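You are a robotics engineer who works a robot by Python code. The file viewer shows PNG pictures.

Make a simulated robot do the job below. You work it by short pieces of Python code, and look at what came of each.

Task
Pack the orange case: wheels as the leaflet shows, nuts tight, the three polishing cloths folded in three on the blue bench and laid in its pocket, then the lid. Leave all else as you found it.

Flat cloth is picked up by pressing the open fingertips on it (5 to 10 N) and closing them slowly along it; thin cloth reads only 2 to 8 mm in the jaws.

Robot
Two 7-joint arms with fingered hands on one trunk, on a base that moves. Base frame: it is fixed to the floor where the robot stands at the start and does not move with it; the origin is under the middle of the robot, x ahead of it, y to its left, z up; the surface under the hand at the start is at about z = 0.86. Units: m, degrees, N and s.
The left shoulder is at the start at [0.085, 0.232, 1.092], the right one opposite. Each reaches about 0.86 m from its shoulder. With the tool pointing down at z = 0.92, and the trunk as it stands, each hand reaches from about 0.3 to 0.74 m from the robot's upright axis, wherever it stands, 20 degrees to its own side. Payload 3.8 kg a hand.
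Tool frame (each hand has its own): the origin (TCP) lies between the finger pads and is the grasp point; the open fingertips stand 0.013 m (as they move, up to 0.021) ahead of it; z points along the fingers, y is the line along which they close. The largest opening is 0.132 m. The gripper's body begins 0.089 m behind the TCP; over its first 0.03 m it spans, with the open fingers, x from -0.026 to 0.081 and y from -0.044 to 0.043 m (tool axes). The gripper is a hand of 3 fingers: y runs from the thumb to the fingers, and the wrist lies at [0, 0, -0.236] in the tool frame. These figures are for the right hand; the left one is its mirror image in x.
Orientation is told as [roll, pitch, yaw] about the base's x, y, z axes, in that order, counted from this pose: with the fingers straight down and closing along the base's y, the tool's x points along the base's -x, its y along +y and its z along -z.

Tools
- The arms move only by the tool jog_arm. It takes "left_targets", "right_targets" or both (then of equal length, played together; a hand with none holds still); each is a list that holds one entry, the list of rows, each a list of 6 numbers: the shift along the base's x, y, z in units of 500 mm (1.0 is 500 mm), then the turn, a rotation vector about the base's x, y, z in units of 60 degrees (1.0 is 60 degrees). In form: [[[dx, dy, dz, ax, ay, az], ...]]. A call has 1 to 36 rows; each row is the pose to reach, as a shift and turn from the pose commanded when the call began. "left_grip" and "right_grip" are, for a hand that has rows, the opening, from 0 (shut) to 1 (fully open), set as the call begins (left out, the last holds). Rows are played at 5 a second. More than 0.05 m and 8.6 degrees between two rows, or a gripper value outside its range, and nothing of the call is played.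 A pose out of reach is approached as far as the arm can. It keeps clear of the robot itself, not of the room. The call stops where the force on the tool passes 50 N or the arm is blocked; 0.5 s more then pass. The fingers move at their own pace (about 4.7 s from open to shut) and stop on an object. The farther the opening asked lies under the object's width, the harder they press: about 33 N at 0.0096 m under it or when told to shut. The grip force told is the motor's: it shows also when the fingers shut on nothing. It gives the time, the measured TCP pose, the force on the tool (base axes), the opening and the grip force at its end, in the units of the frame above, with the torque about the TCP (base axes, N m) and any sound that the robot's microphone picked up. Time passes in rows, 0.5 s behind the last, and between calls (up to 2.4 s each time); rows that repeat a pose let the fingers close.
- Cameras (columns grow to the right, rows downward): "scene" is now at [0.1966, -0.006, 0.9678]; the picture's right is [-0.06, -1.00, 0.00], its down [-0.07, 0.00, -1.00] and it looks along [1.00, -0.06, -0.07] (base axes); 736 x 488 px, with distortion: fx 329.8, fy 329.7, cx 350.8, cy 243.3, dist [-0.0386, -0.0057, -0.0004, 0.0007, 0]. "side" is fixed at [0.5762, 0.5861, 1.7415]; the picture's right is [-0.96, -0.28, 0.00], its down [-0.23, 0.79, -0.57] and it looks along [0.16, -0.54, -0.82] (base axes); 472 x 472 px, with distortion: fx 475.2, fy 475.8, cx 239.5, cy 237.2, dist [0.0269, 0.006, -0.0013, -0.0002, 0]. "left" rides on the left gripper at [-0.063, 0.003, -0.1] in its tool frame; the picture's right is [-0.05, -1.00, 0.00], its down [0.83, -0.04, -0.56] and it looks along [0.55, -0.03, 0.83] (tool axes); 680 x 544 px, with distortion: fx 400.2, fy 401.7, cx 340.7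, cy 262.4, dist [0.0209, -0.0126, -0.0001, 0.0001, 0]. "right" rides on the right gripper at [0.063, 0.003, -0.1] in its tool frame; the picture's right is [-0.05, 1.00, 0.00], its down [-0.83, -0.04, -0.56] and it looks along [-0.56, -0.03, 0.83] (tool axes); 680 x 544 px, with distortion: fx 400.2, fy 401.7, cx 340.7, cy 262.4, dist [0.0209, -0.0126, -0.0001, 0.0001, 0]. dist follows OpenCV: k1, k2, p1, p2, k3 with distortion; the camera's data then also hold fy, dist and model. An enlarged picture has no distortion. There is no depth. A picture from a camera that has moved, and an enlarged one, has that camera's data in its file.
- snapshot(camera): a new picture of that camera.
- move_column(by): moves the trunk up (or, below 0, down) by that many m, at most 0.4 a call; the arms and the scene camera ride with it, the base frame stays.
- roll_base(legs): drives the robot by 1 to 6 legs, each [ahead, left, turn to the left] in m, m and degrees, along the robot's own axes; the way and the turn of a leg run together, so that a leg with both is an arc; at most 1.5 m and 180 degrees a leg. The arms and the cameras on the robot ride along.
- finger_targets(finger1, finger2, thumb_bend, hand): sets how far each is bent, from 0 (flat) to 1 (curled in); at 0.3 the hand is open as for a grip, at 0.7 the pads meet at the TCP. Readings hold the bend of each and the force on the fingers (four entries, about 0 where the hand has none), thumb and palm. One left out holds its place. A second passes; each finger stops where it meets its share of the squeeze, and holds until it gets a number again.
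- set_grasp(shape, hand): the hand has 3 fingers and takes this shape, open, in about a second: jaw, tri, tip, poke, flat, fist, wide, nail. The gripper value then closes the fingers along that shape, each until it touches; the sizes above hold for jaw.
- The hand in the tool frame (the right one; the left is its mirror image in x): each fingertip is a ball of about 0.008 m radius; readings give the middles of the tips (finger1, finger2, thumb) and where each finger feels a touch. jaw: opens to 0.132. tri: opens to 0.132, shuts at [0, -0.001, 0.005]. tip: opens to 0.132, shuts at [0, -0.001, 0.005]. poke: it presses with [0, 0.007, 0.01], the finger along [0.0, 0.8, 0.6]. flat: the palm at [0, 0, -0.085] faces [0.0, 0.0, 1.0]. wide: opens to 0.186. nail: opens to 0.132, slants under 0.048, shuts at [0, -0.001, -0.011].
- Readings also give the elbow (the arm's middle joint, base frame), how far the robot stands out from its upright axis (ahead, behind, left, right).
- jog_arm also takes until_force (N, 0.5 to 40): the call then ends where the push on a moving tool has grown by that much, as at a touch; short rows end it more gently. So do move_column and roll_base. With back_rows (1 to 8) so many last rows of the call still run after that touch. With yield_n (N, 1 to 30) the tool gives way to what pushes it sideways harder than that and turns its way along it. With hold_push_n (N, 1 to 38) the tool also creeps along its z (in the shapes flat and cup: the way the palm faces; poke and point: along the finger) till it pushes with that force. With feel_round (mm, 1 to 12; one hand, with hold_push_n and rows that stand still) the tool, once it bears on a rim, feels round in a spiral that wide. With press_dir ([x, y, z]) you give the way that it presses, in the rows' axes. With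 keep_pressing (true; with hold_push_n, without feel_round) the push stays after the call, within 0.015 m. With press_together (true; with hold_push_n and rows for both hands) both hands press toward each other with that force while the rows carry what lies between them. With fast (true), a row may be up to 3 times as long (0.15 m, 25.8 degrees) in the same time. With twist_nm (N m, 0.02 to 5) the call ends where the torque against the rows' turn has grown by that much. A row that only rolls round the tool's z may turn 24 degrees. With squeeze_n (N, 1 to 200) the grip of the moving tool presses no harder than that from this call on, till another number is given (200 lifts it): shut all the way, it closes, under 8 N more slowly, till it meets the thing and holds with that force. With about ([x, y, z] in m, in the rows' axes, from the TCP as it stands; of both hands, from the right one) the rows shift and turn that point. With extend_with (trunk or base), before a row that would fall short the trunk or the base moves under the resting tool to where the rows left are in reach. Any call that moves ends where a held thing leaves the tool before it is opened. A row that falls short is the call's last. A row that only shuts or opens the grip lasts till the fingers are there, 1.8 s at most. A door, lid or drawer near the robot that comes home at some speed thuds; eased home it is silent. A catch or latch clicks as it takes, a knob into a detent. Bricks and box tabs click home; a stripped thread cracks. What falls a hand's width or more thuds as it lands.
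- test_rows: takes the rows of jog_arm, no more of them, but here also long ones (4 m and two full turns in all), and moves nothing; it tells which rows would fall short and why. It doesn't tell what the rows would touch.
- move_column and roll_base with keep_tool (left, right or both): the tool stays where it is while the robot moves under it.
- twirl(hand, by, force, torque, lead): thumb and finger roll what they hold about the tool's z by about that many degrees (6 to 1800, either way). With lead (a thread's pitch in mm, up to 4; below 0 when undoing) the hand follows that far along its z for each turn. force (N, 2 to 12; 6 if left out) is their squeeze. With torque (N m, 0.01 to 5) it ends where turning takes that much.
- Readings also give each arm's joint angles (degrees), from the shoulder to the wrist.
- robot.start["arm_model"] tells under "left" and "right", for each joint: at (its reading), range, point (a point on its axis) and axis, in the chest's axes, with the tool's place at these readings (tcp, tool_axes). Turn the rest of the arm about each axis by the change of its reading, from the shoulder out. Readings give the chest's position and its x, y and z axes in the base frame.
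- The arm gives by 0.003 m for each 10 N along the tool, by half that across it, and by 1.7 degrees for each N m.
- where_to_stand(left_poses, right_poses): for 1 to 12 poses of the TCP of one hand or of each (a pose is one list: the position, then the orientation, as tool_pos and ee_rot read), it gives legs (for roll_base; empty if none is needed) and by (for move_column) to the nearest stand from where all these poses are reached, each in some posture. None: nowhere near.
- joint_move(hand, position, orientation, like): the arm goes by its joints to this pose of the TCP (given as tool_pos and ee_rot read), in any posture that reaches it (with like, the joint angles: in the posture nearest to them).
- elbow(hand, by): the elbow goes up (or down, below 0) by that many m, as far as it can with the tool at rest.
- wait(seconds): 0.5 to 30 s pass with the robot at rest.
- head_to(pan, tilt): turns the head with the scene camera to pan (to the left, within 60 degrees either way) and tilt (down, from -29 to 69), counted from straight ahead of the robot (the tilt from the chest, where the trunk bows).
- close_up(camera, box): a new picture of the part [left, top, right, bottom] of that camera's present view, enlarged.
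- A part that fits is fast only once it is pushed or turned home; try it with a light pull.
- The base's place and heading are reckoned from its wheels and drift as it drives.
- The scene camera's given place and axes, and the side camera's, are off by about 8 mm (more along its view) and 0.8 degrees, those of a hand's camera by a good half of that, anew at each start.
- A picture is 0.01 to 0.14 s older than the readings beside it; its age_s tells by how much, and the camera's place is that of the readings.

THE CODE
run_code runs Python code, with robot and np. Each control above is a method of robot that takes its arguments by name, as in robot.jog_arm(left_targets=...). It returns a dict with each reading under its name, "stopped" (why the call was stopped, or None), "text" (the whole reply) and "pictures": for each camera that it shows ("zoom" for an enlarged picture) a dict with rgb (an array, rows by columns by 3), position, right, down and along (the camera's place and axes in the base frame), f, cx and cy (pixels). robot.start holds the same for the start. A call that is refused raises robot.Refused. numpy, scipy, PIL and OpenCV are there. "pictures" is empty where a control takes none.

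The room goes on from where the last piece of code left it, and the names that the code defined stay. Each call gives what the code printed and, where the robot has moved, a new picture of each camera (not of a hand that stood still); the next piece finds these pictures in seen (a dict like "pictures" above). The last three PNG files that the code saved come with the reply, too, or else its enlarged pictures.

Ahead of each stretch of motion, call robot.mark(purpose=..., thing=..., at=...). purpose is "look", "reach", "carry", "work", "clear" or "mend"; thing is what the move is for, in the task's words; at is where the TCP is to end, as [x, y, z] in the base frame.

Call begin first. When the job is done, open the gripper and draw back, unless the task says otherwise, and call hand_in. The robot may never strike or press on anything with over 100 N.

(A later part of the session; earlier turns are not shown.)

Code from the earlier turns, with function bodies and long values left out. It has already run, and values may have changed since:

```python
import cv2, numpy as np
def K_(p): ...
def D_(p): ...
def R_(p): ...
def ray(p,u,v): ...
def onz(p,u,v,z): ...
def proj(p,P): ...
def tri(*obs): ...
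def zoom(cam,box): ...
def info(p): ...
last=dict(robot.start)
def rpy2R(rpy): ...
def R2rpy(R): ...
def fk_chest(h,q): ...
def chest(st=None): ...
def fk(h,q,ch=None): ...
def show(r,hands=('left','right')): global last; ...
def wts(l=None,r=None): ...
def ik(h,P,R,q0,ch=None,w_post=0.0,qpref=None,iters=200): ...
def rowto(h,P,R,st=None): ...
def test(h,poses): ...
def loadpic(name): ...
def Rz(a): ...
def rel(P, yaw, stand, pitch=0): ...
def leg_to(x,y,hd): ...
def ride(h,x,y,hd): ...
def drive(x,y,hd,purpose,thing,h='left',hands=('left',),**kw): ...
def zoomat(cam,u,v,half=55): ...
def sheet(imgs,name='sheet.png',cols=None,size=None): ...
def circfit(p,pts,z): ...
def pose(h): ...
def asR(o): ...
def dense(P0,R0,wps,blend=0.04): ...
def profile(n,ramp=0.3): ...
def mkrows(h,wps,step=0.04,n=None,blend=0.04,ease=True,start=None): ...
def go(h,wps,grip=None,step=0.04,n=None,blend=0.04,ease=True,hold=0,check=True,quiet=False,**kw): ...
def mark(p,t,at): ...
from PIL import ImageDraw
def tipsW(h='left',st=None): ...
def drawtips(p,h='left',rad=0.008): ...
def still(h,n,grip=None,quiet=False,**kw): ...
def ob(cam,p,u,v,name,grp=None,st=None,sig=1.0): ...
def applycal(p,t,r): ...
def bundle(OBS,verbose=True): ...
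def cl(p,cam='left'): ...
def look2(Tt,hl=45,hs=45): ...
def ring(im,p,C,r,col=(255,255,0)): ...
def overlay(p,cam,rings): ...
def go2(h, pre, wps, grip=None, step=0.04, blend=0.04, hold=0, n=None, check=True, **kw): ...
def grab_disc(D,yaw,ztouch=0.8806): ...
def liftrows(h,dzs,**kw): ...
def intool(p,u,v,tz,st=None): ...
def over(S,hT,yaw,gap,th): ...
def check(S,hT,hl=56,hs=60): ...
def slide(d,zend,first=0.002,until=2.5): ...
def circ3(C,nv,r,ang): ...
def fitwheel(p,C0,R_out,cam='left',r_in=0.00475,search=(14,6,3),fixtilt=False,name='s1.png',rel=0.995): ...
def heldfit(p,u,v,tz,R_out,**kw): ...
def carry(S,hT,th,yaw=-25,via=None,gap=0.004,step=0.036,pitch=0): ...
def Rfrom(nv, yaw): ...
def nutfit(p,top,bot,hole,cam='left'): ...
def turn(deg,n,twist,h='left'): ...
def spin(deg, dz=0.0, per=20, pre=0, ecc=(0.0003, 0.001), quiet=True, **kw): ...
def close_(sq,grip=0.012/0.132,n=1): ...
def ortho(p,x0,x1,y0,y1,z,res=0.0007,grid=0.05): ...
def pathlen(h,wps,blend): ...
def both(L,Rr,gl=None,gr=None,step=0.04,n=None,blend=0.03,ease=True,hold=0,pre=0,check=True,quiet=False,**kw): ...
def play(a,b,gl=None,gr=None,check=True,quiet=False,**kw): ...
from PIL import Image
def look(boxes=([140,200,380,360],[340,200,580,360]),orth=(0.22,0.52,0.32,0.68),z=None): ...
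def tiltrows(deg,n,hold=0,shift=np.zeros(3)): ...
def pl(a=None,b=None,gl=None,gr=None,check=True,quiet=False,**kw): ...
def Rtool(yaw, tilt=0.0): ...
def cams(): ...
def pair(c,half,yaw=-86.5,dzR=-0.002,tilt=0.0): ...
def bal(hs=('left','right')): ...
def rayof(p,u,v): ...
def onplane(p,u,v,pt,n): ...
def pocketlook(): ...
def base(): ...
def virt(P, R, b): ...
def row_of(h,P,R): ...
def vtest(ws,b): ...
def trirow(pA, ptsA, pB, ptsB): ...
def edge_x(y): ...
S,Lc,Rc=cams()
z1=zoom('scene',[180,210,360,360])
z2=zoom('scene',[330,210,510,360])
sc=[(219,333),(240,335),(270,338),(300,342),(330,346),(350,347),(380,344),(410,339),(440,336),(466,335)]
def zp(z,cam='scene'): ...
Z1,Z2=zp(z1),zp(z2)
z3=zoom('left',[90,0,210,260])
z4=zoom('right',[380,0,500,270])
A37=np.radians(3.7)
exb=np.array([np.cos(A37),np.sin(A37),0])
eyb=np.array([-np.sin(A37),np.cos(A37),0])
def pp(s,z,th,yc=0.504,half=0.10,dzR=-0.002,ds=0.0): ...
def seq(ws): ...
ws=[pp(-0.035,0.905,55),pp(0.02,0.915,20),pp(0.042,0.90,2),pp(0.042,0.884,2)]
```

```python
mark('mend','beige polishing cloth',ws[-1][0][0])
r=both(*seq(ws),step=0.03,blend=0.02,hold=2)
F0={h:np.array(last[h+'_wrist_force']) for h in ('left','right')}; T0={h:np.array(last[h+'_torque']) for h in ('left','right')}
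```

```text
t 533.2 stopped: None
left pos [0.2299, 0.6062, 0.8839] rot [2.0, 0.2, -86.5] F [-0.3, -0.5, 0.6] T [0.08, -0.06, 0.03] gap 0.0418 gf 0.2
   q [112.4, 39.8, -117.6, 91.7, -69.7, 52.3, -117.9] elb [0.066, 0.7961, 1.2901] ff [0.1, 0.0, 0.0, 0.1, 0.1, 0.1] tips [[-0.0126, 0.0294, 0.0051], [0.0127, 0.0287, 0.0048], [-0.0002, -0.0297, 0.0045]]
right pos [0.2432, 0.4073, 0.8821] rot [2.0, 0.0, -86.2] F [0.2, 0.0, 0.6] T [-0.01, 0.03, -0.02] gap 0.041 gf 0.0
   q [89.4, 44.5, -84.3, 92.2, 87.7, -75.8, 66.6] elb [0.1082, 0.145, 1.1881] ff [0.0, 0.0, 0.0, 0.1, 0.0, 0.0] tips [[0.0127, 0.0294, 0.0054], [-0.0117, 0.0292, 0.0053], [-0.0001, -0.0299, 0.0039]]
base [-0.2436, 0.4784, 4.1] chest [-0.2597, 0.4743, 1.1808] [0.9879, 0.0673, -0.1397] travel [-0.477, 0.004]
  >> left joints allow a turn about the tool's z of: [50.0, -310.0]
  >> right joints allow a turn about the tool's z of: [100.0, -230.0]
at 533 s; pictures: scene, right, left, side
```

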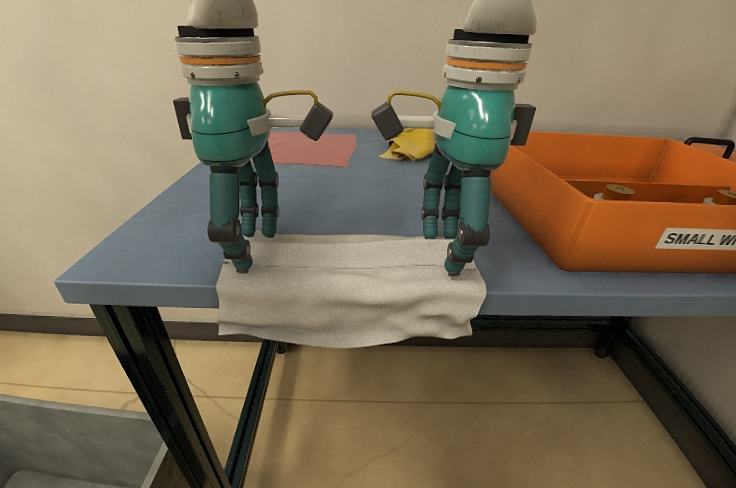

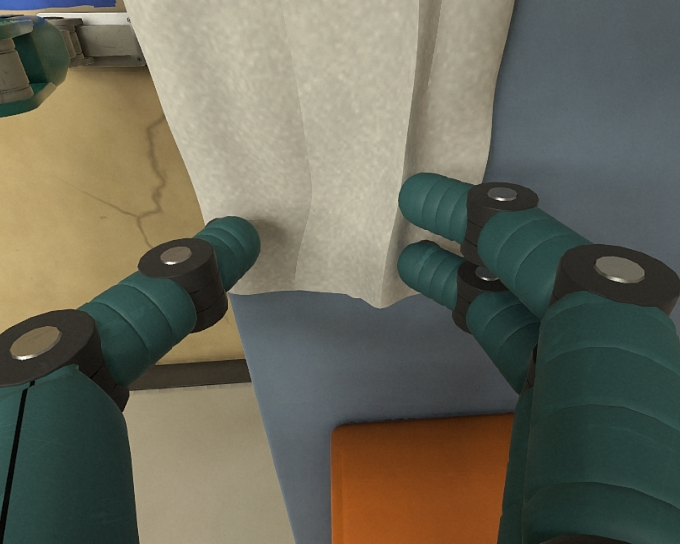

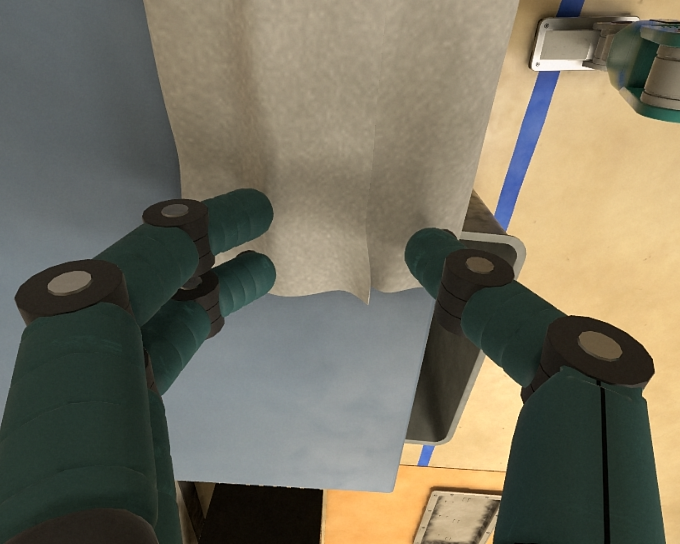

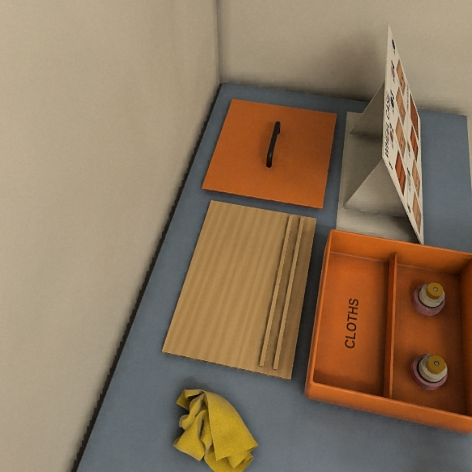

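```python
a=zoom('right',[290,0,520,180]); b=zoom('right',[280,200,480,330]); c=zoom('left',[140,0,400,200]); d=zoom('left',[220,200,440,330])
sheet([a,b,c,d],'a_sheet.png',cols=2)
S,Lc,Rc=cams()
for u,v in [(305,180),(300,280),(380,306),(400,130),(415,50),(435,60),(492,100),(505,20)]: print('R',(u,v),[onz(Rc,u,v,z).round(3)[:2] for z in (0.86,0.866,0.872)])
for u,v in [(370,303),(372,150),(250,60),(275,170),(160,80),(180,180)]: print('L',(u,v),[onz(Lc,u,v,z).round(3)[:2] for z in (0.86,0.866,0.872)])
```

```text
R (305, 180) [array([0.235, 0.42 ]), array([0.236, 0.422]), array([0.236, 0.424])]
R (300, 280) [array([0.232, 0.379]), array([0.233, 0.384]), array([0.233, 0.388])]
R (380, 306) [array([0.264, 0.366]), array([0.263, 0.371]), array([0.262, 0.376])]
R (400, 130) [array([0.265, 0.436]), array([0.264, 0.437]), array([0.263, 0.439])]
R (415, 50) [array([0.267, 0.457]), array([0.266, 0.458]), array([0.265, 0.459])]
R (435, 60) [array([0.273, 0.455]), array([0.271, 0.456]), array([0.27 , 0.456])]
R (492, 100) [array([0.291, 0.445]), array([0.289, 0.446]), array([0.287, 0.447])]
R (505, 20) [array([0.29 , 0.465]), array([0.288, 0.465]), array([0.286, 0.465])]
L (370, 303) [array([0.213, 0.642]), array([0.213, 0.637]), array([0.214, 0.632])]
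L (372, 150) [array([0.221, 0.579]), array([0.222, 0.577]), array([0.222, 0.575])]
L (250, 60) [array([0.26 , 0.557]), array([0.259, 0.556]), array([0.258, 0.555])]
L (275, 170) [array([0.253, 0.589]), array([0.252, 0.587]), array([0.251, 0.585])]
L (160, 80) [array([0.288, 0.565]), array([0.285, 0.564]), array([0.282, 0.563])]
L (180, 180) [array([0.285, 0.597]), array([0.283, 0.594]), array([0.28 , 0.591])]
at 533 s; pictures: a_sheet.png
```

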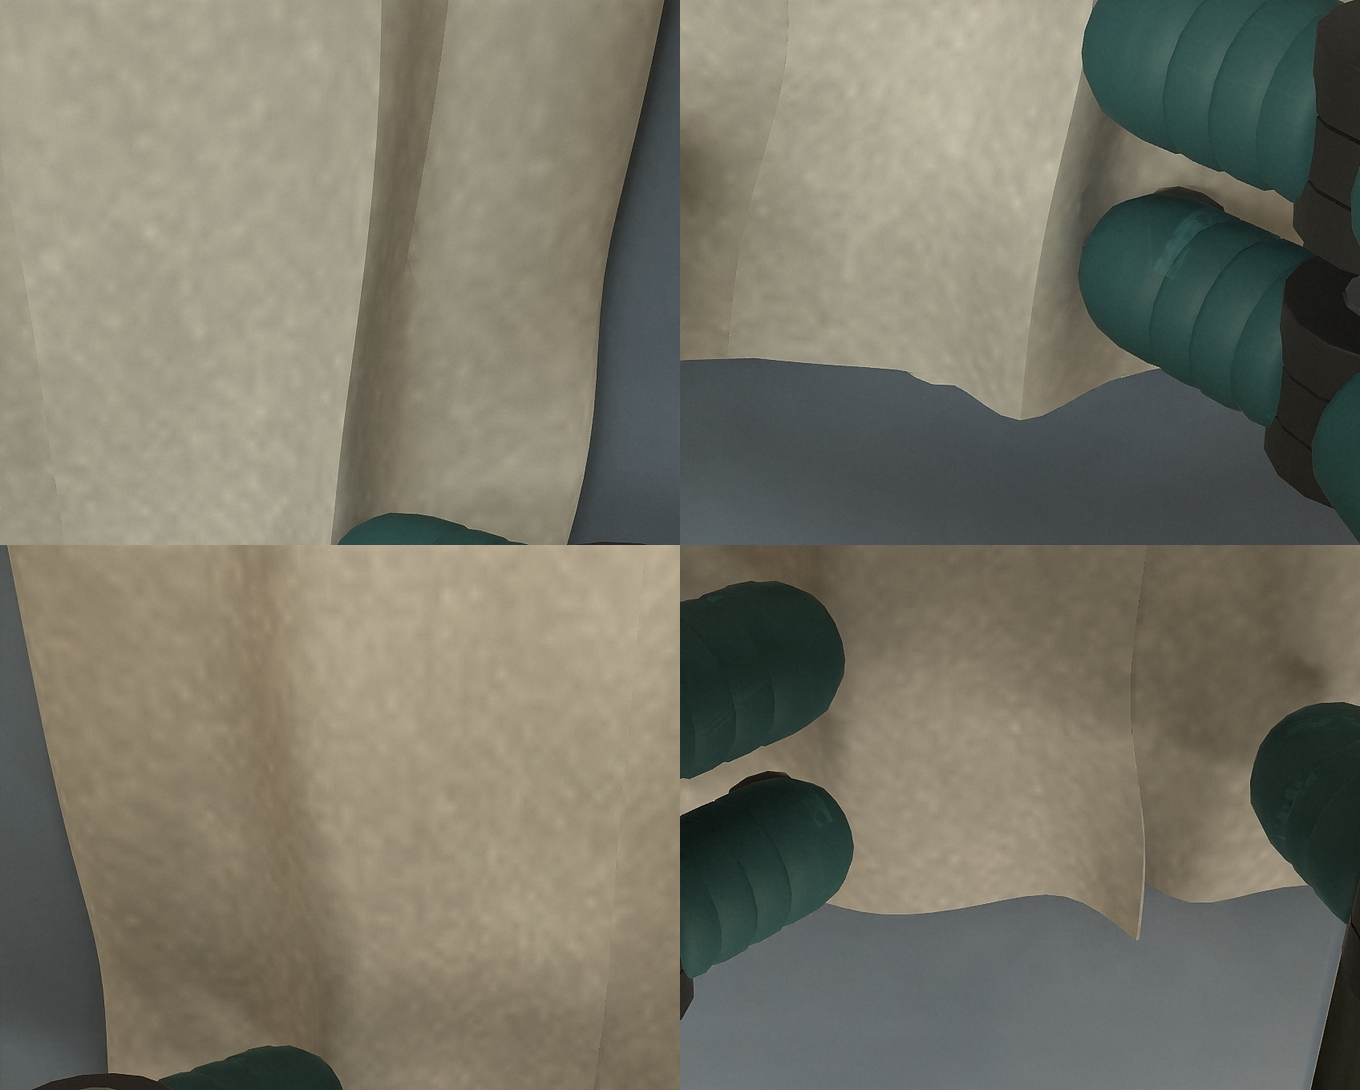

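```python
def sliderows(d,n,pre=0,hold=0):
    f=profile(n)
    rows=[[0.]*6]*pre+[[*map(float,np.array(d)*a/0.5),0,0,0] for a in f]
    return rows+[rows[-1]]*hold
rows=sliderows(exb*0.034,7,pre=7,hold=1)
mark('mend','beige polishing cloth',pp(0.076,0.877,2)[0][0])
r=pl(rows,rows,hold_push_n=4)
bal()
```

```text
t 536.4 stopped: None
left pos [0.2638, 0.6079, 0.8731] rot [2.0, 0.2, -86.6] F [-0.9, -0.6, 3.2] T [0.1, 0.01, 0.01] gap 0.042 gf 0.1
   q [108.4, 36.8, -115.5, 81.4, -67.7, 55.1, -124.6] elb [0.075, 0.787, 1.265] ff [0.0, 0.0, 0.1, 0.0, 0.0, 0.0] tips [[-0.0126, 0.0294, 0.0051], [0.0127, 0.0287, 0.0048], [-0.0002, -0.0297, 0.0045]]
right pos [0.2771, 0.4095, 0.8702] rot [1.9, 0.0, -86.2] F [-0.4, -0.2, 3.1] T [-0.01, 0.14, -0.03] gap 0.0415 gf 0.0
   q [88.4, 40.5, -83.7, 81.7, 88.2, -75.7, 59.8] elb [0.1129, 0.164, 1.1749] ff [0.0, 0.1, 0.0, 0.0, 0.1, 0.1] tips [[0.0127, 0.0294, 0.0054], [-0.0117, 0.0292, 0.0053], [-0.0001, -0.0299, 0.0039]]
base [-0.2436, 0.4784, 4.1] chest [-0.2604, 0.4743, 1.1806] [0.988, 0.0673, -0.1393] travel [-0.477, 0.004]
  >> left joints allow a turn about the tool's z of: [50.0, -320.0]
  >> right joints allow a turn about the tool's z of: [110.0, -230.0]
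left Fz 2.6 cop along y -0.0236 (half span 0.0295) share fingers 0.10 cop x 0.0096
right Fz 2.5 cop along y -0.0409 (half span 0.0296) share fingers -0.19 cop x 0.0037
at 537 s; pictures: scene, right, left, side
```

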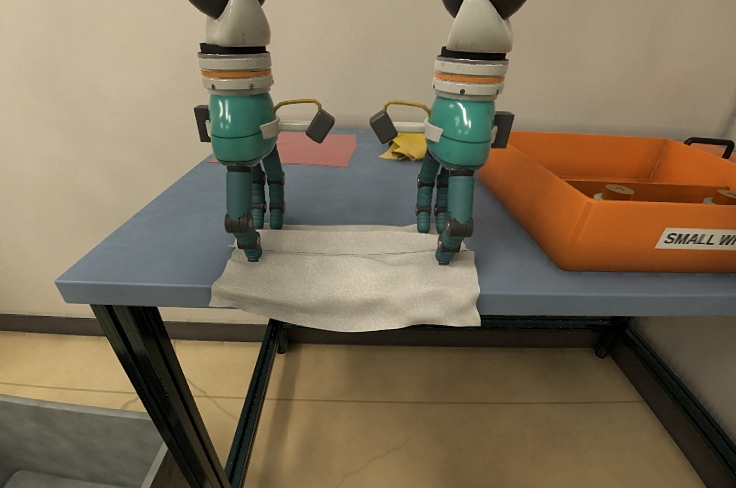

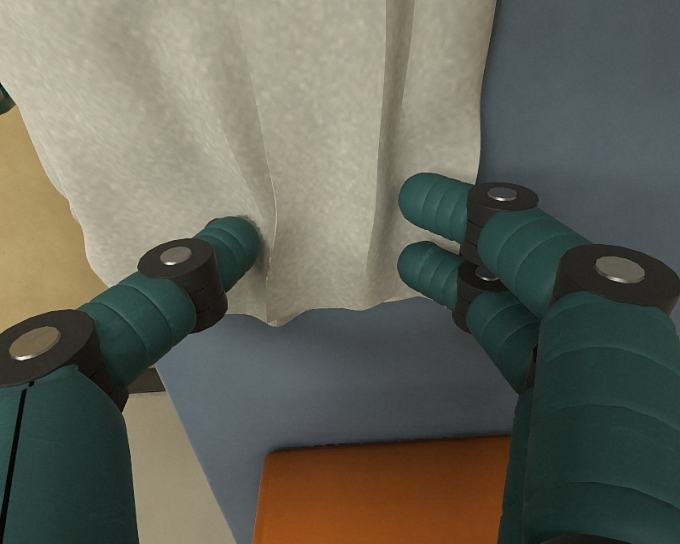

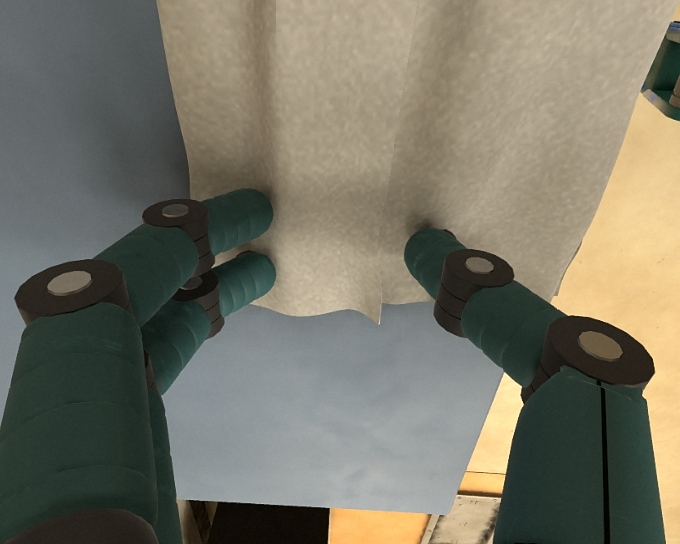

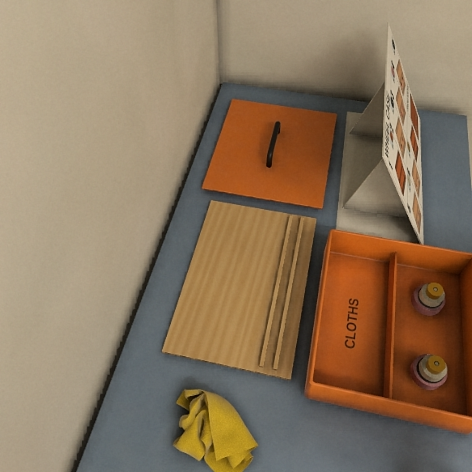

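```python
S,Lc,Rc=cams()
z1=zoom('scene',[180,210,360,345]); z2=zoom('scene',[330,210,510,345])
sheet([z1,z2],'a_sheet.png',cols=2)
sc=[(210,305),(235,309),(262,316),(300,324),(330,330),(350,332),(380,329),(410,325),(440,323),(465,326),(481,326)]
for X,e in trirow(Lc,[(560,290),(578,250),(600,205),(622,150),(640,100),(660,50),(675,10)],S,sc): print('L',X.round(4),e,'dx edge %.4f'%(X[0]-edge_x(X[1])))
for X,e in trirow(Rc,[(100,282),(88,262),(80,225),(68,200),(45,165),(22,115),(5,75)],S,sc): print('R',X.round(4),e,'dx edge %.4f'%(X[0]-edge_x(X[1])))
```

```text
L [0.1714 0.6301 0.8465] 0.0001 dx edge -0.0152
L [0.171  0.612  0.8447] 0.0001 dx edge -0.0167
L [0.1696 0.594  0.8421] 0.0002 dx edge -0.0194
L [0.1688 0.5751 0.8383] 0.0001 dx edge -0.0213
L [0.1688 0.5597 0.8352] 0.0003 dx edge -0.0223
L [0.1684 0.5449 0.8325] 0.0001 dx edge -0.0237
L [0.1683 0.5345 0.8307] 0.0002 dx edge -0.0244
R [0.1817 0.3731 0.8322] 0.0028 dx edge -0.0215
R [0.1795 0.3801 0.8323] 0.0002 dx edge -0.0232
R [0.181  0.3962 0.8306] 0.0003 dx edge -0.0207
R [0.1808 0.407  0.8317] 0.0001 dx edge -0.0202
R [0.1788 0.4207 0.8333] 0.0001 dx edge -0.0213
R [0.1772 0.4374 0.8322] 0.0001 dx edge -0.0218
R [0.176  0.449  0.8309] 0.0 dx edge -0.0223
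at 537 s; pictures: a_sheet.png
```

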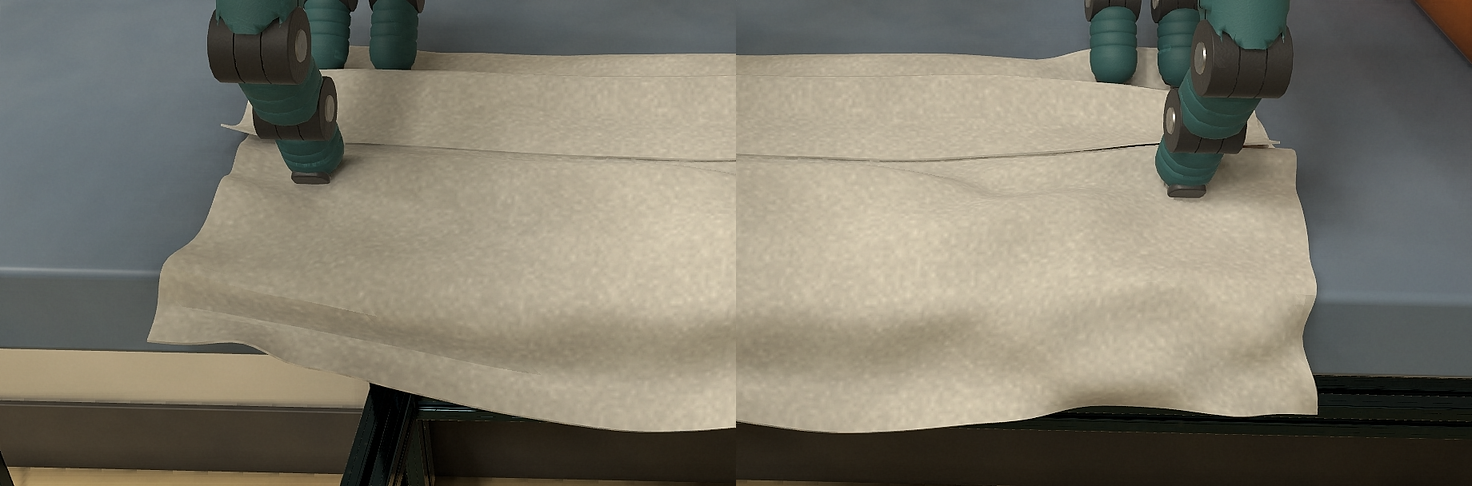

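```python
def thumbpose(st,zt,th,w,**k):
    a=np.radians(th); h=w/2+0.0088
    return pp(st+h*np.cos(a)-0.004*np.sin(a), zt+h*np.sin(a)+0.004*np.cos(a), th, **k)
ws=[pp(0.074,0.895,3),pp(0.03,0.915,22),thumbpose(-0.05,0.87,50,0.06),thumbpose(-0.045,0.825,58,0.06),thumbpose(-0.036,0.815,58,0.06)]
mark('reach','beige polishing cloth',ws[-1][0][0])
L,R=seq(ws)
a=mkrows('left',L,0.025,None,0.015); b=mkrows('right',R,0.025,len(a),0.015)
# lift first with the fingers as they are, open on the way
r=play(a[:3],b[:3],quiet=True) if False else None
up=[[0,0,0.008/0.5,0,0,0],[0,0,0.016/0.5,0,0,0]]
r=both(L,R,gl=0.06/0.132,gr=0.06/0.132,step=0.025,blend=0.015,ease=False,hold=1) if False else None
print(len(a),np.round(a[:4],3))
```

```text
19 [[-0.001  0.     0.01  -0.001 -0.004  0.001]
 [-0.003  0.001  0.027 -0.001 -0.011  0.003]
 [-0.009  0.001  0.044 -0.001 -0.034  0.005]
 [-0.022  0.     0.052  0.002 -0.085  0.005]]
at 537 s; pictures: none, as the robot has not moved
```

```python
r=both(L,R,gl=0.06/0.132,gr=0.06/0.132,step=0.028,blend=0.015,hold=1)
S,Lc,Rc=cams()
```

```text
t 541.0 stopped: None
left pos [0.1698, 0.6036, 0.8487] rot [58.0, -0.2, -86.5] F [-4.1, -1.3, 1.2] T [0.09, -0.18, 0.17] gap 0.06 gf 0.1
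   q [103.1, 23.9, -133.2, 128.1, -164.1, 92.6, -25.0] elb [0.0899, 0.734, 1.2081] ff [0.0, 0.1, 0.0, 0.1, 0.1, 0.0] tips [[-0.0123, 0.0372, 0.005], [0.0119, 0.0377, 0.0054], [0.0, -0.0398, 0.0045]]
right pos [0.1832, 0.4029, 0.8465] rot [58.3, -0.1, -86.4] F [0.1, -0.1, 0.8] T [-0.03, 0.13, -0.03] gap 0.0597 gf 0.1
   q [76.7, 39.3, -107.5, 128.5, 0.7, -98.4, 122.4] elb [0.095, 0.145, 1.099] ff [0.1, 0.1, 0.0, 0.0, 0.1, 0.0] tips [[0.0127, 0.0379, 0.0053], [-0.0113, 0.0372, 0.0051], [-0.0003, -0.0387, 0.0046]]
base [-0.2436, 0.4784, 4.1] chest [-0.2593, 0.4742, 1.1803] [0.9875, 0.0673, -0.1428] travel [-0.477, 0.004]
  >> left joints allow a turn about the tool's z of: [170.0, -200.0]
  >> right joints allow a turn about the tool's z of: [150.0, -350.0]
at 541 s; pictures: scene, right, left, side
```

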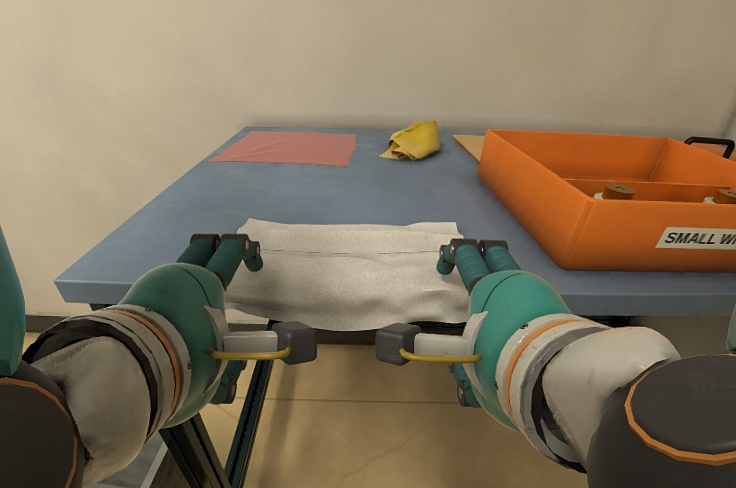

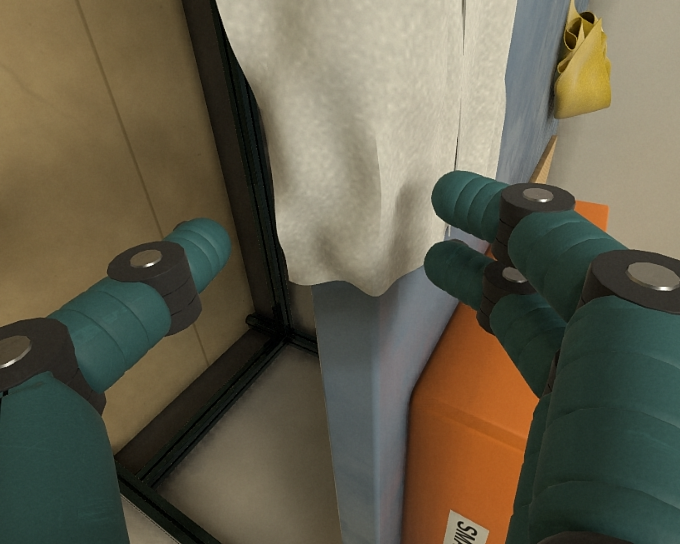

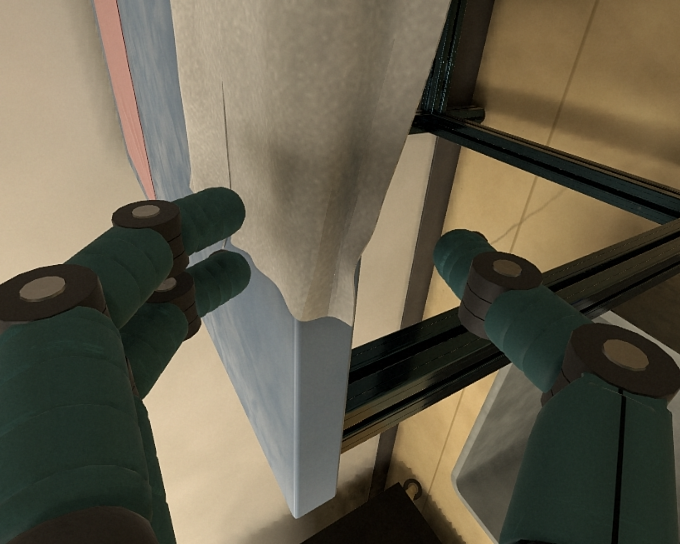

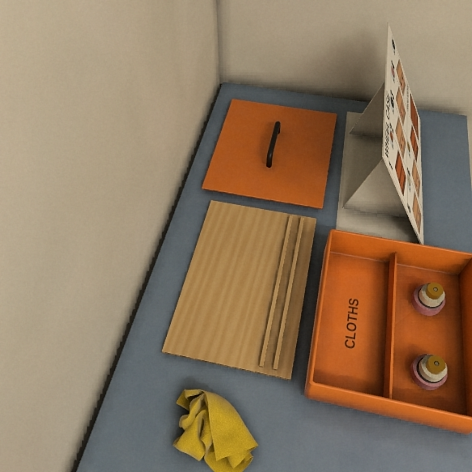

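```python
def draw(p,polys,box=None,sc=2):
    I=Image.fromarray(p['rgb']).resize((p['rgb'].shape[1]*sc,p['rgb'].shape[0]*sc),Image.BICUBIC); d=ImageDraw.Draw(I)
    for P,col in polys:
        uv=proj(p,np.array(P,float))*sc
        for u,v in uv: d.ellipse([u-2,v-2,u+2,v+2],fill=col)
    if box: I=I.crop([b*sc for b in box])
    return np.array(I)
def eline(ys,z,s=0): return [[edge_x(y)+s,y,z] for y in ys]
ysL=np.arange(0.55,0.80,0.01); ysR=np.arange(0.10,0.47,0.01)
cL=[[0.1714,0.6301,0.8465],[0.171,0.612,0.8447],[0.1696,0.594,0.8421],[0.1688,0.5751,0.8383],[0.1688,0.5597,0.8352]]
cR=[[0.1817,0.3731,0.8322],[0.1795,0.3801,0.8323],[0.181,0.3962,0.8306],[0.1808,0.407,0.8317],[0.1788,0.4207,0.8333],[0.1772,0.4374,0.8322]]
a=draw(Lc,[(eline(ysL,0.857),'red'),(eline(ysL,0.822),'yellow'),(cL,'lime')],[180,60,520,540])
b=draw(Rc,[(eline(ysR,0.857),'red'),(eline(ysR,0.822),'yellow'),(cR,'lime')],[160,60,500,540])
sheet([a,b],'a_sheet.png')
```

```text
at 541 s; pictures: a_sheet.png
```

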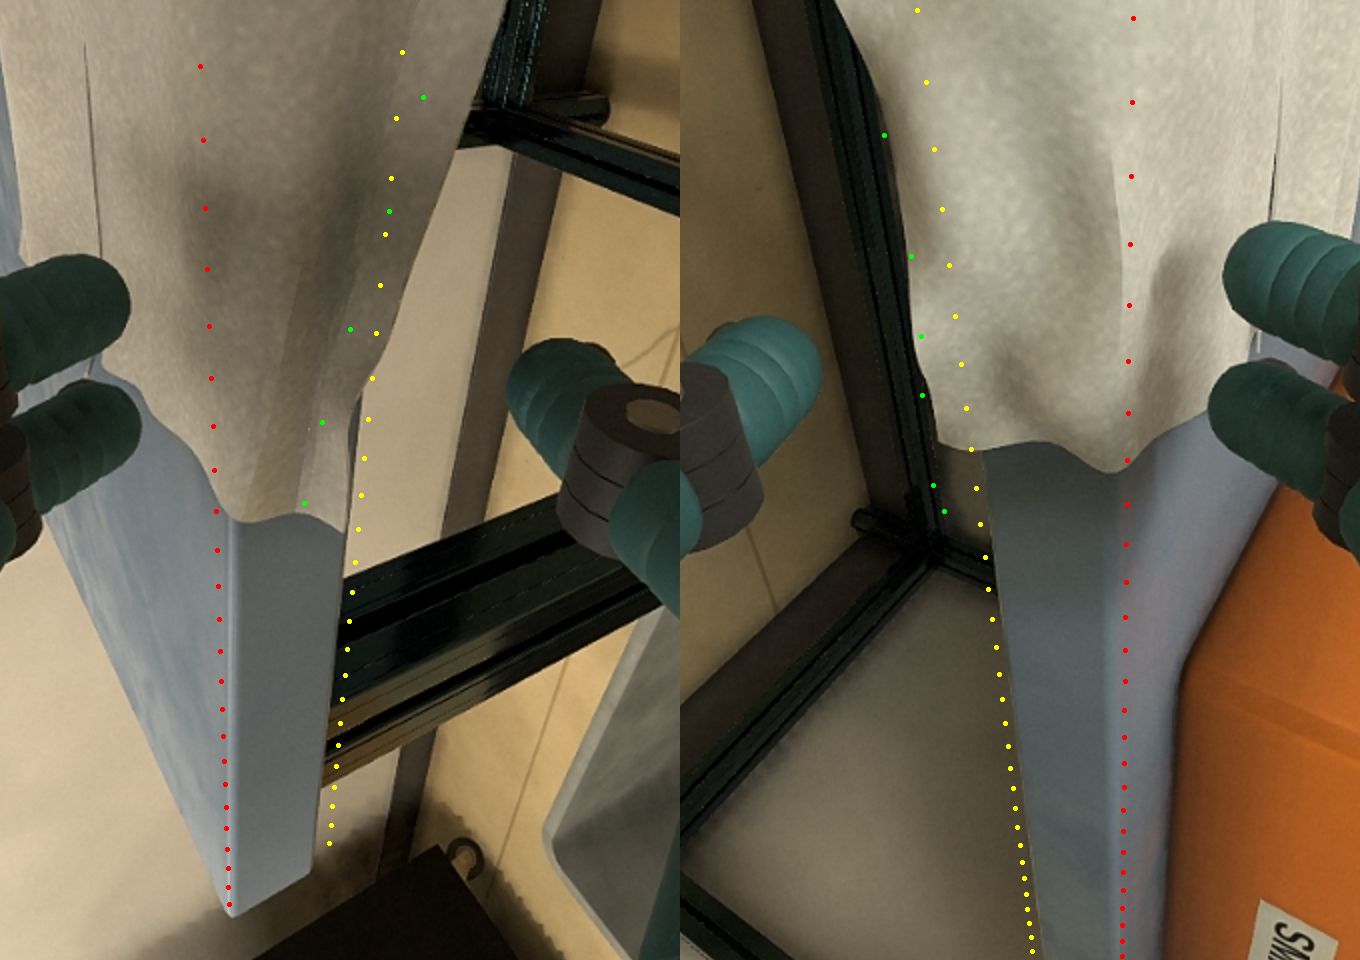

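```python
def prof(p,pts,y):
    for u,v in pts:
        X=onplane(p,u,v,[edge_x(y),y,0],eyb); print((u,v),'s %.4f z %.4f'%((X-[edge_x(y),y,0])@exb,X[2]))
for y in (0.632,0.638):
    print('L',y); prof(Lc,[(352,325),(330,316),(300,320),(285,300),(270,278),(250,258),(232,245)],y)
for y in (0.372,0.378):
    print('R',y); prof(Rc,[(289,280),(310,284),(345,280),(375,296),(400,277),(425,263)],y)
z1=zoom('scene',[210,270,350,350]); z2=zoom('scene',[340,270,480,350]); sheet([z1,z2],'a_sheet.png')
sc=[(226,316),(245,316),(270,320),(300,326),(330,330),(350,331),(380,328),(410,323),(440,320),(465,323)]
for X,e in trirow(Lc,[(360,258),(372,230),(390,180),(410,130),(432,60)],S,sc): print('L',X.round(4),e,'dx edge %.4f'%(X[0]-edge_x(X[1])))
for X,e in trirow(Rc,[(283,255),(276,215),(272,170),(258,105),(235,50)],S,sc): print('R',X.round(4),e,'dx edge %.4f'%(X[0]-edge_x(X[1])))
```

```text
L 0.632
(352, 325) s -0.0237 z 0.8436
(330, 316) s -0.0158 z 0.8479
(300, 320) s -0.0125 z 0.8582
(285, 300) s 0.0002 z 0.8580
(270, 278) s 0.0158 z 0.8571
(250, 258) s 0.0335 z 0.8586
(232, 245) s 0.0475 z 0.8616
L 0.638
(352, 325) s -0.0183 z 0.8396
(330, 316) s -0.0099 z 0.8442
(300, 320) s -0.0064 z 0.8551
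(285, 300) s 0.0071 z 0.8549
(270, 278) s 0.0237 z 0.8540
(250, 258) s 0.0426 z 0.8555
(232, 245) s 0.0574 z 0.8588
R 0.372
(289, 280) s -0.0026 z 0.8157
(310, 284) s -0.0008 z 0.8249
(345, 280) s 0.0080 z 0.8358
(375, 296) s 0.0046 z 0.8511
(400, 277) s 0.0200 z 0.8543
(425, 263) s 0.0338 z 0.8592
R 0.378
(289, 280) s -0.0088 z 0.8215
(310, 284) s -0.0071 z 0.8300
(345, 280) s 0.0011 z 0.8403
(375, 296) s -0.0021 z 0.8546
(400, 277) s 0.0123 z 0.8576
(425, 263) s 0.0253 z 0.8622
L [0.1575 0.5967 0.8484] 0.0001 dx edge -0.0313
L [0.1762 0.6027 0.8298] 0.0001 dx edge -0.0122
L [0.201  0.5995 0.8032] 0.0 dx edge 0.0125
L [0.2406 0.5962 0.7601] 0.0 dx edge 0.0518
L [0.2361 0.5625 0.7586] 0.0001 dx edge 0.0452
R [0.1997 0.3837 0.8148] 0.0001 dx edge -0.0028
R [0.2392 0.3771 0.7776] 0.0 dx edge 0.0363
R [0.2577 0.3928 0.7613] 0.0 dx edge 0.0558
R [0.2005 0.4381 0.81  ] 0.0002 dx edge 0.0015
R [0.2916 0.4477 0.7118] 0.0001 dx edge 0.0932
at 541 s; pictures: a_sheet.png
```

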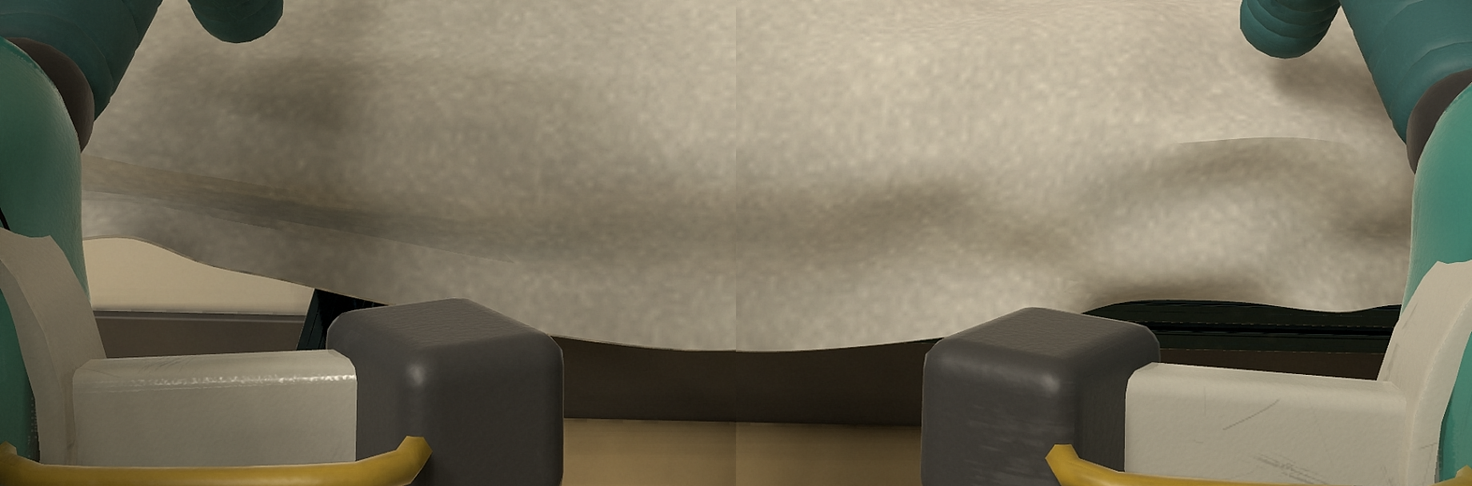

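```python
pathR=[(-0.02,0.810),(-0.0075,0.811),(-0.0085,0.819),(-0.012,0.825),(-0.018,0.833),(-0.019,0.842),(-0.018,0.853)]
pathL=[(-0.02,0.812),(-0.0095,0.813),(-0.0105,0.822),(-0.0125,0.829),(-0.016,0.838),(-0.016,0.845),(-0.015,0.853)]
L=[thumbpose(s,z,58,0.06,dzR=0)[0] for s,z in pathL]; R=[thumbpose(s,z,58,0.06,dzR=0)[1] for s,z in pathR]
mark('reach','beige polishing cloth',L[-1][0])
r=both(L,R,n=18,blend=0.003,ease=False,until_force=10)
```

```text
t 545.1 stopped: None
left pos [0.1906, 0.6041, 0.8881] rot [58.0, 0.0, -86.1] F [-4.3, -1.1, 1.4] T [0.06, -0.15, 0.12] gap 0.06 gf 0.1
   q [109.4, 28.2, -130.8, 130.2, -160.3, 88.2, -28.1] elb [0.085, 0.745, 1.251] ff [0.0, 0.0, 0.0, 0.0, 0.0, 0.0] tips [[-0.0123, 0.0372, 0.005], [0.0119, 0.0377, 0.0054], [0.0, -0.0398, 0.0045]]
right pos [0.1999, 0.4043, 0.8877] rot [57.8, -0.1, -86.3] F [0.1, 0.0, 0.7] T [-0.04, 0.13, -0.04] gap 0.06 gf 0.1
   q [81.8, 42.9, -103.5, 131.8, 7.3, -97.0, 120.0] elb [0.1011, 0.1369, 1.134] ff [0.1, 0.1, 0.1, 0.1, 0.1, 0.0] tips [[0.0127, 0.0379, 0.0053], [-0.0113, 0.0372, 0.0051], [-0.0003, -0.0387, 0.0046]]
base [-0.2436, 0.4784, 4.1] chest [-0.2591, 0.4742, 1.1801] [0.9873, 0.0673, -0.1437] travel [-0.477, 0.004]
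  >> left joints allow a turn about the tool's z of: [170.0, -210.0]
  >> right joints allow a turn about the tool's z of: [150.0, -350.0]
at 545 s; pictures: scene, right, left, side
```

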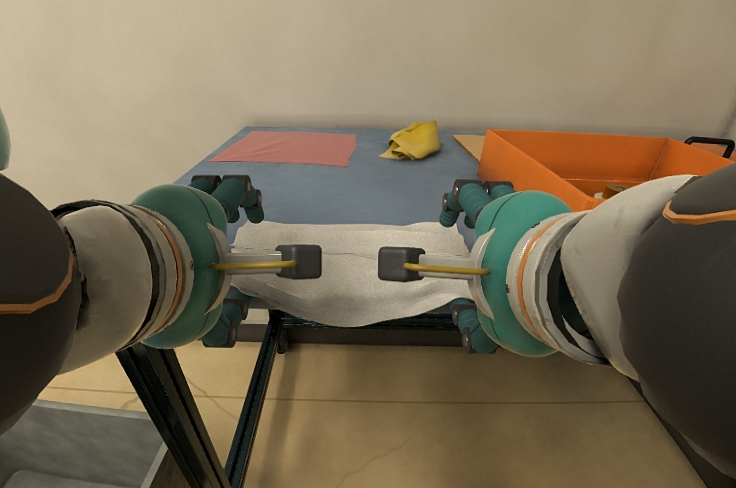

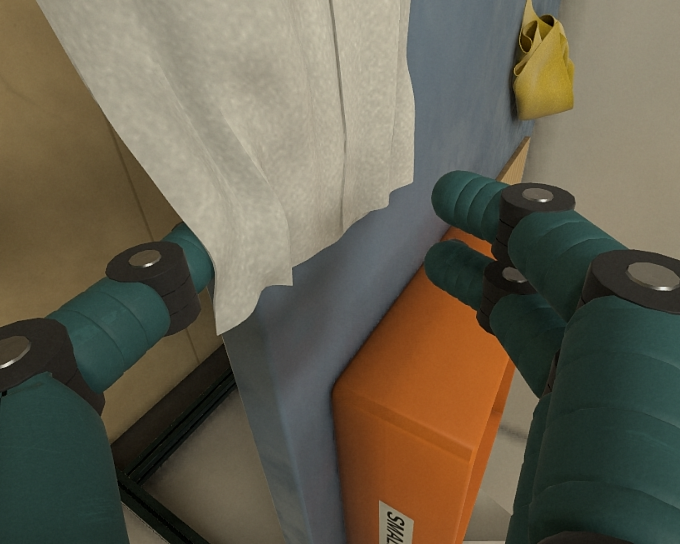

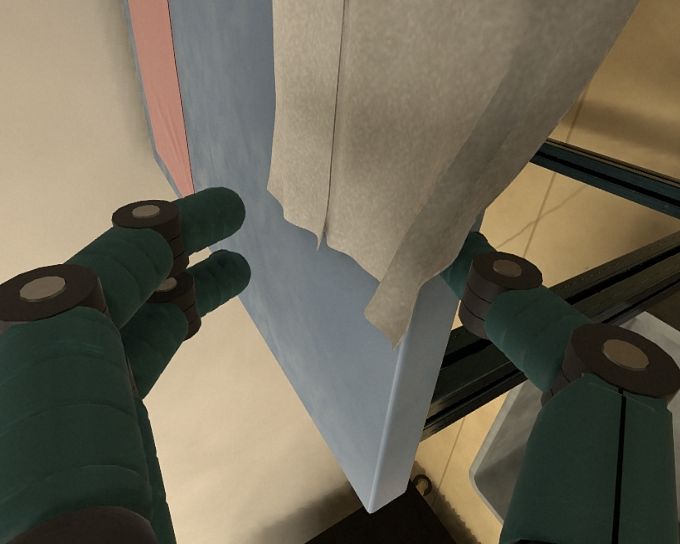

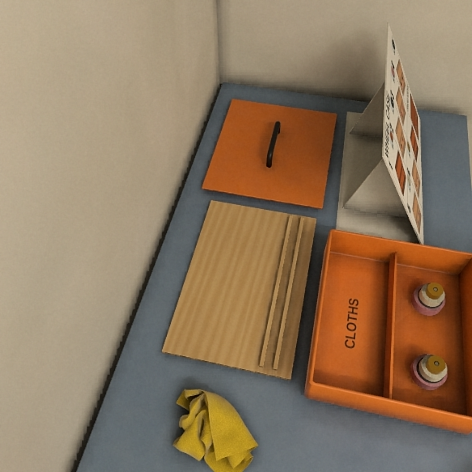

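```python
a=zoom('left',[340,160,560,360]); b=zoom('right',[110,160,330,360]); c=zoom('scene',[200,250,340,340]); d=zoom('scene',[350,250,490,340])
sheet([a,b,c,d],'a_sheet.png',cols=2)
S,Lc,Rc=cams()
for y in (0.634,):
    print('L',y); prof(Lc,[(394,350),(363,313),(380,283),(355,260),(325,243)],y)
for y in (0.378,):
    print('R',y); prof(Rc,[(218,334),(250,318),(265,287),(292,285),(293,265),(340,238)],y)
```

```text
L 0.634
(394, 350) s -0.0176 z 0.8755
(363, 313) s 0.0031 z 0.8738
(380, 283) s 0.0152 z 0.8568
(355, 260) s 0.0346 z 0.8563
(325, 243) s 0.0538 z 0.8608
R 0.378
(218, 334) s -0.0262 z 0.8606
(250, 318) s -0.0153 z 0.8645
(265, 287) s 0.0004 z 0.8574
(292, 285) s 0.0062 z 0.8656
(293, 265) s 0.0170 z 0.8577
(340, 238) s 0.0437 z 0.8631
at 545 s; pictures: a_sheet.png
```

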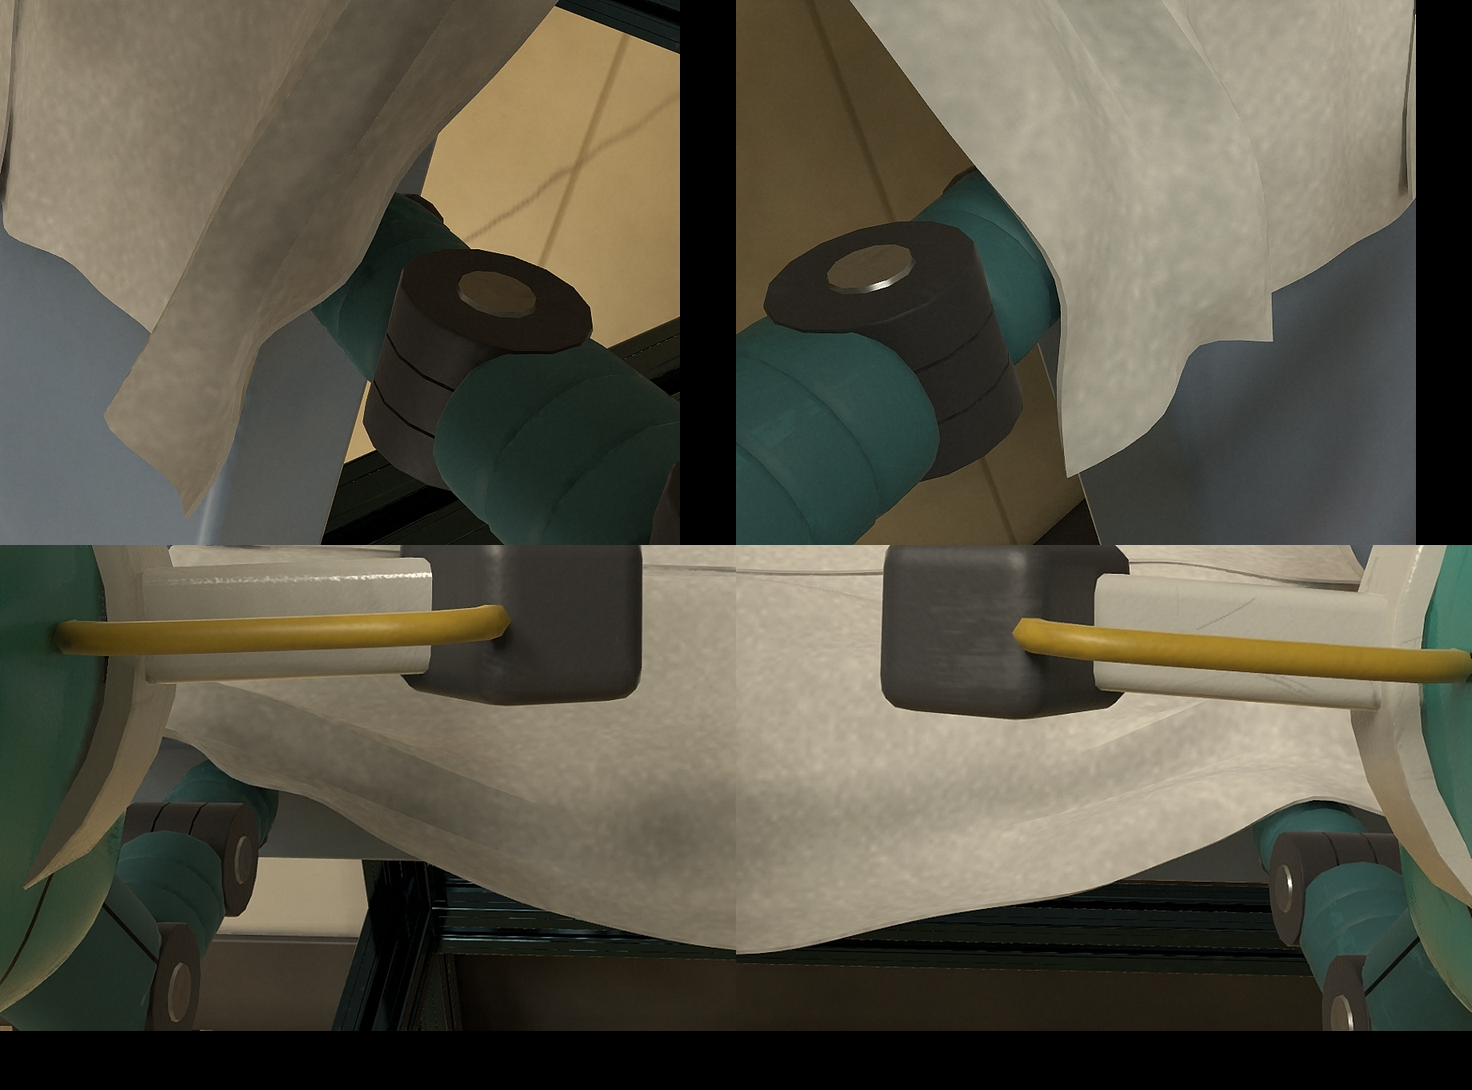

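```python
L=[thumbpose(-0.011,0.857,58,0.003,dzR=0)[0]]; R=[thumbpose(-0.013,0.857,58,0.003,dzR=0)[1]]
mark('work','beige polishing cloth',L[-1][0])
r=both(L,R,gl=0,gr=0,n=10,ease=False,pre=1,hold=3,squeeze_n=14)
```

```text
t 550.9 stopped: None
left pos [0.1791, 0.6026, 0.8685] rot [58.0, 0.1, -86.1] F [-4.5, -1.4, 4.3] T [0.12, -0.14, 0.16] gap 0.0025 gf 14.3
   q [106.1, 25.8, -131.6, 129.3, -161.7, 91.0, -26.6] elb [0.089, 0.7379, 1.2281] ff [0.0, 0.1, 0.0, 0.0, 0.1, 0.1] tips [[-0.012, -0.0053, 0.0031], [0.0114, -0.0034, 0.0037], [0.0002, -0.0155, 0.0018]]
right pos [0.1907, 0.4033, 0.8696] rot [58.0, 0.1, -86.4] F [0.1, -0.2, 3.8] T [-0.02, 0.13, -0.04] gap 0.0 gf 14.0
   q [79.1, 41.3, -105.1, 130.8, 3.9, -98.0, 120.9] elb [0.098, 0.1391, 1.116] ff [0.0, 0.1, 0.0, 0.0, 2.5, 0.0] tips [[0.012, 0.0051, 0.0057], [-0.0123, 0.0031, 0.0055], [0.0002, -0.0058, 0.005]]
base [-0.2436, 0.4784, 4.1] chest [-0.2595, 0.4741, 1.1802] [0.9874, 0.0673, -0.1431] travel [-0.477, 0.004]
  >> right_touch: [-, -, [0.0054, -0.0088, 0.0125]]
  >> left joints allow a turn about the tool's z of: [170.0, -200.0]
  >> right joints allow a turn about the tool's z of: [150.0, -350.0]
at 551 s; pictures: scene, right, left, side
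```

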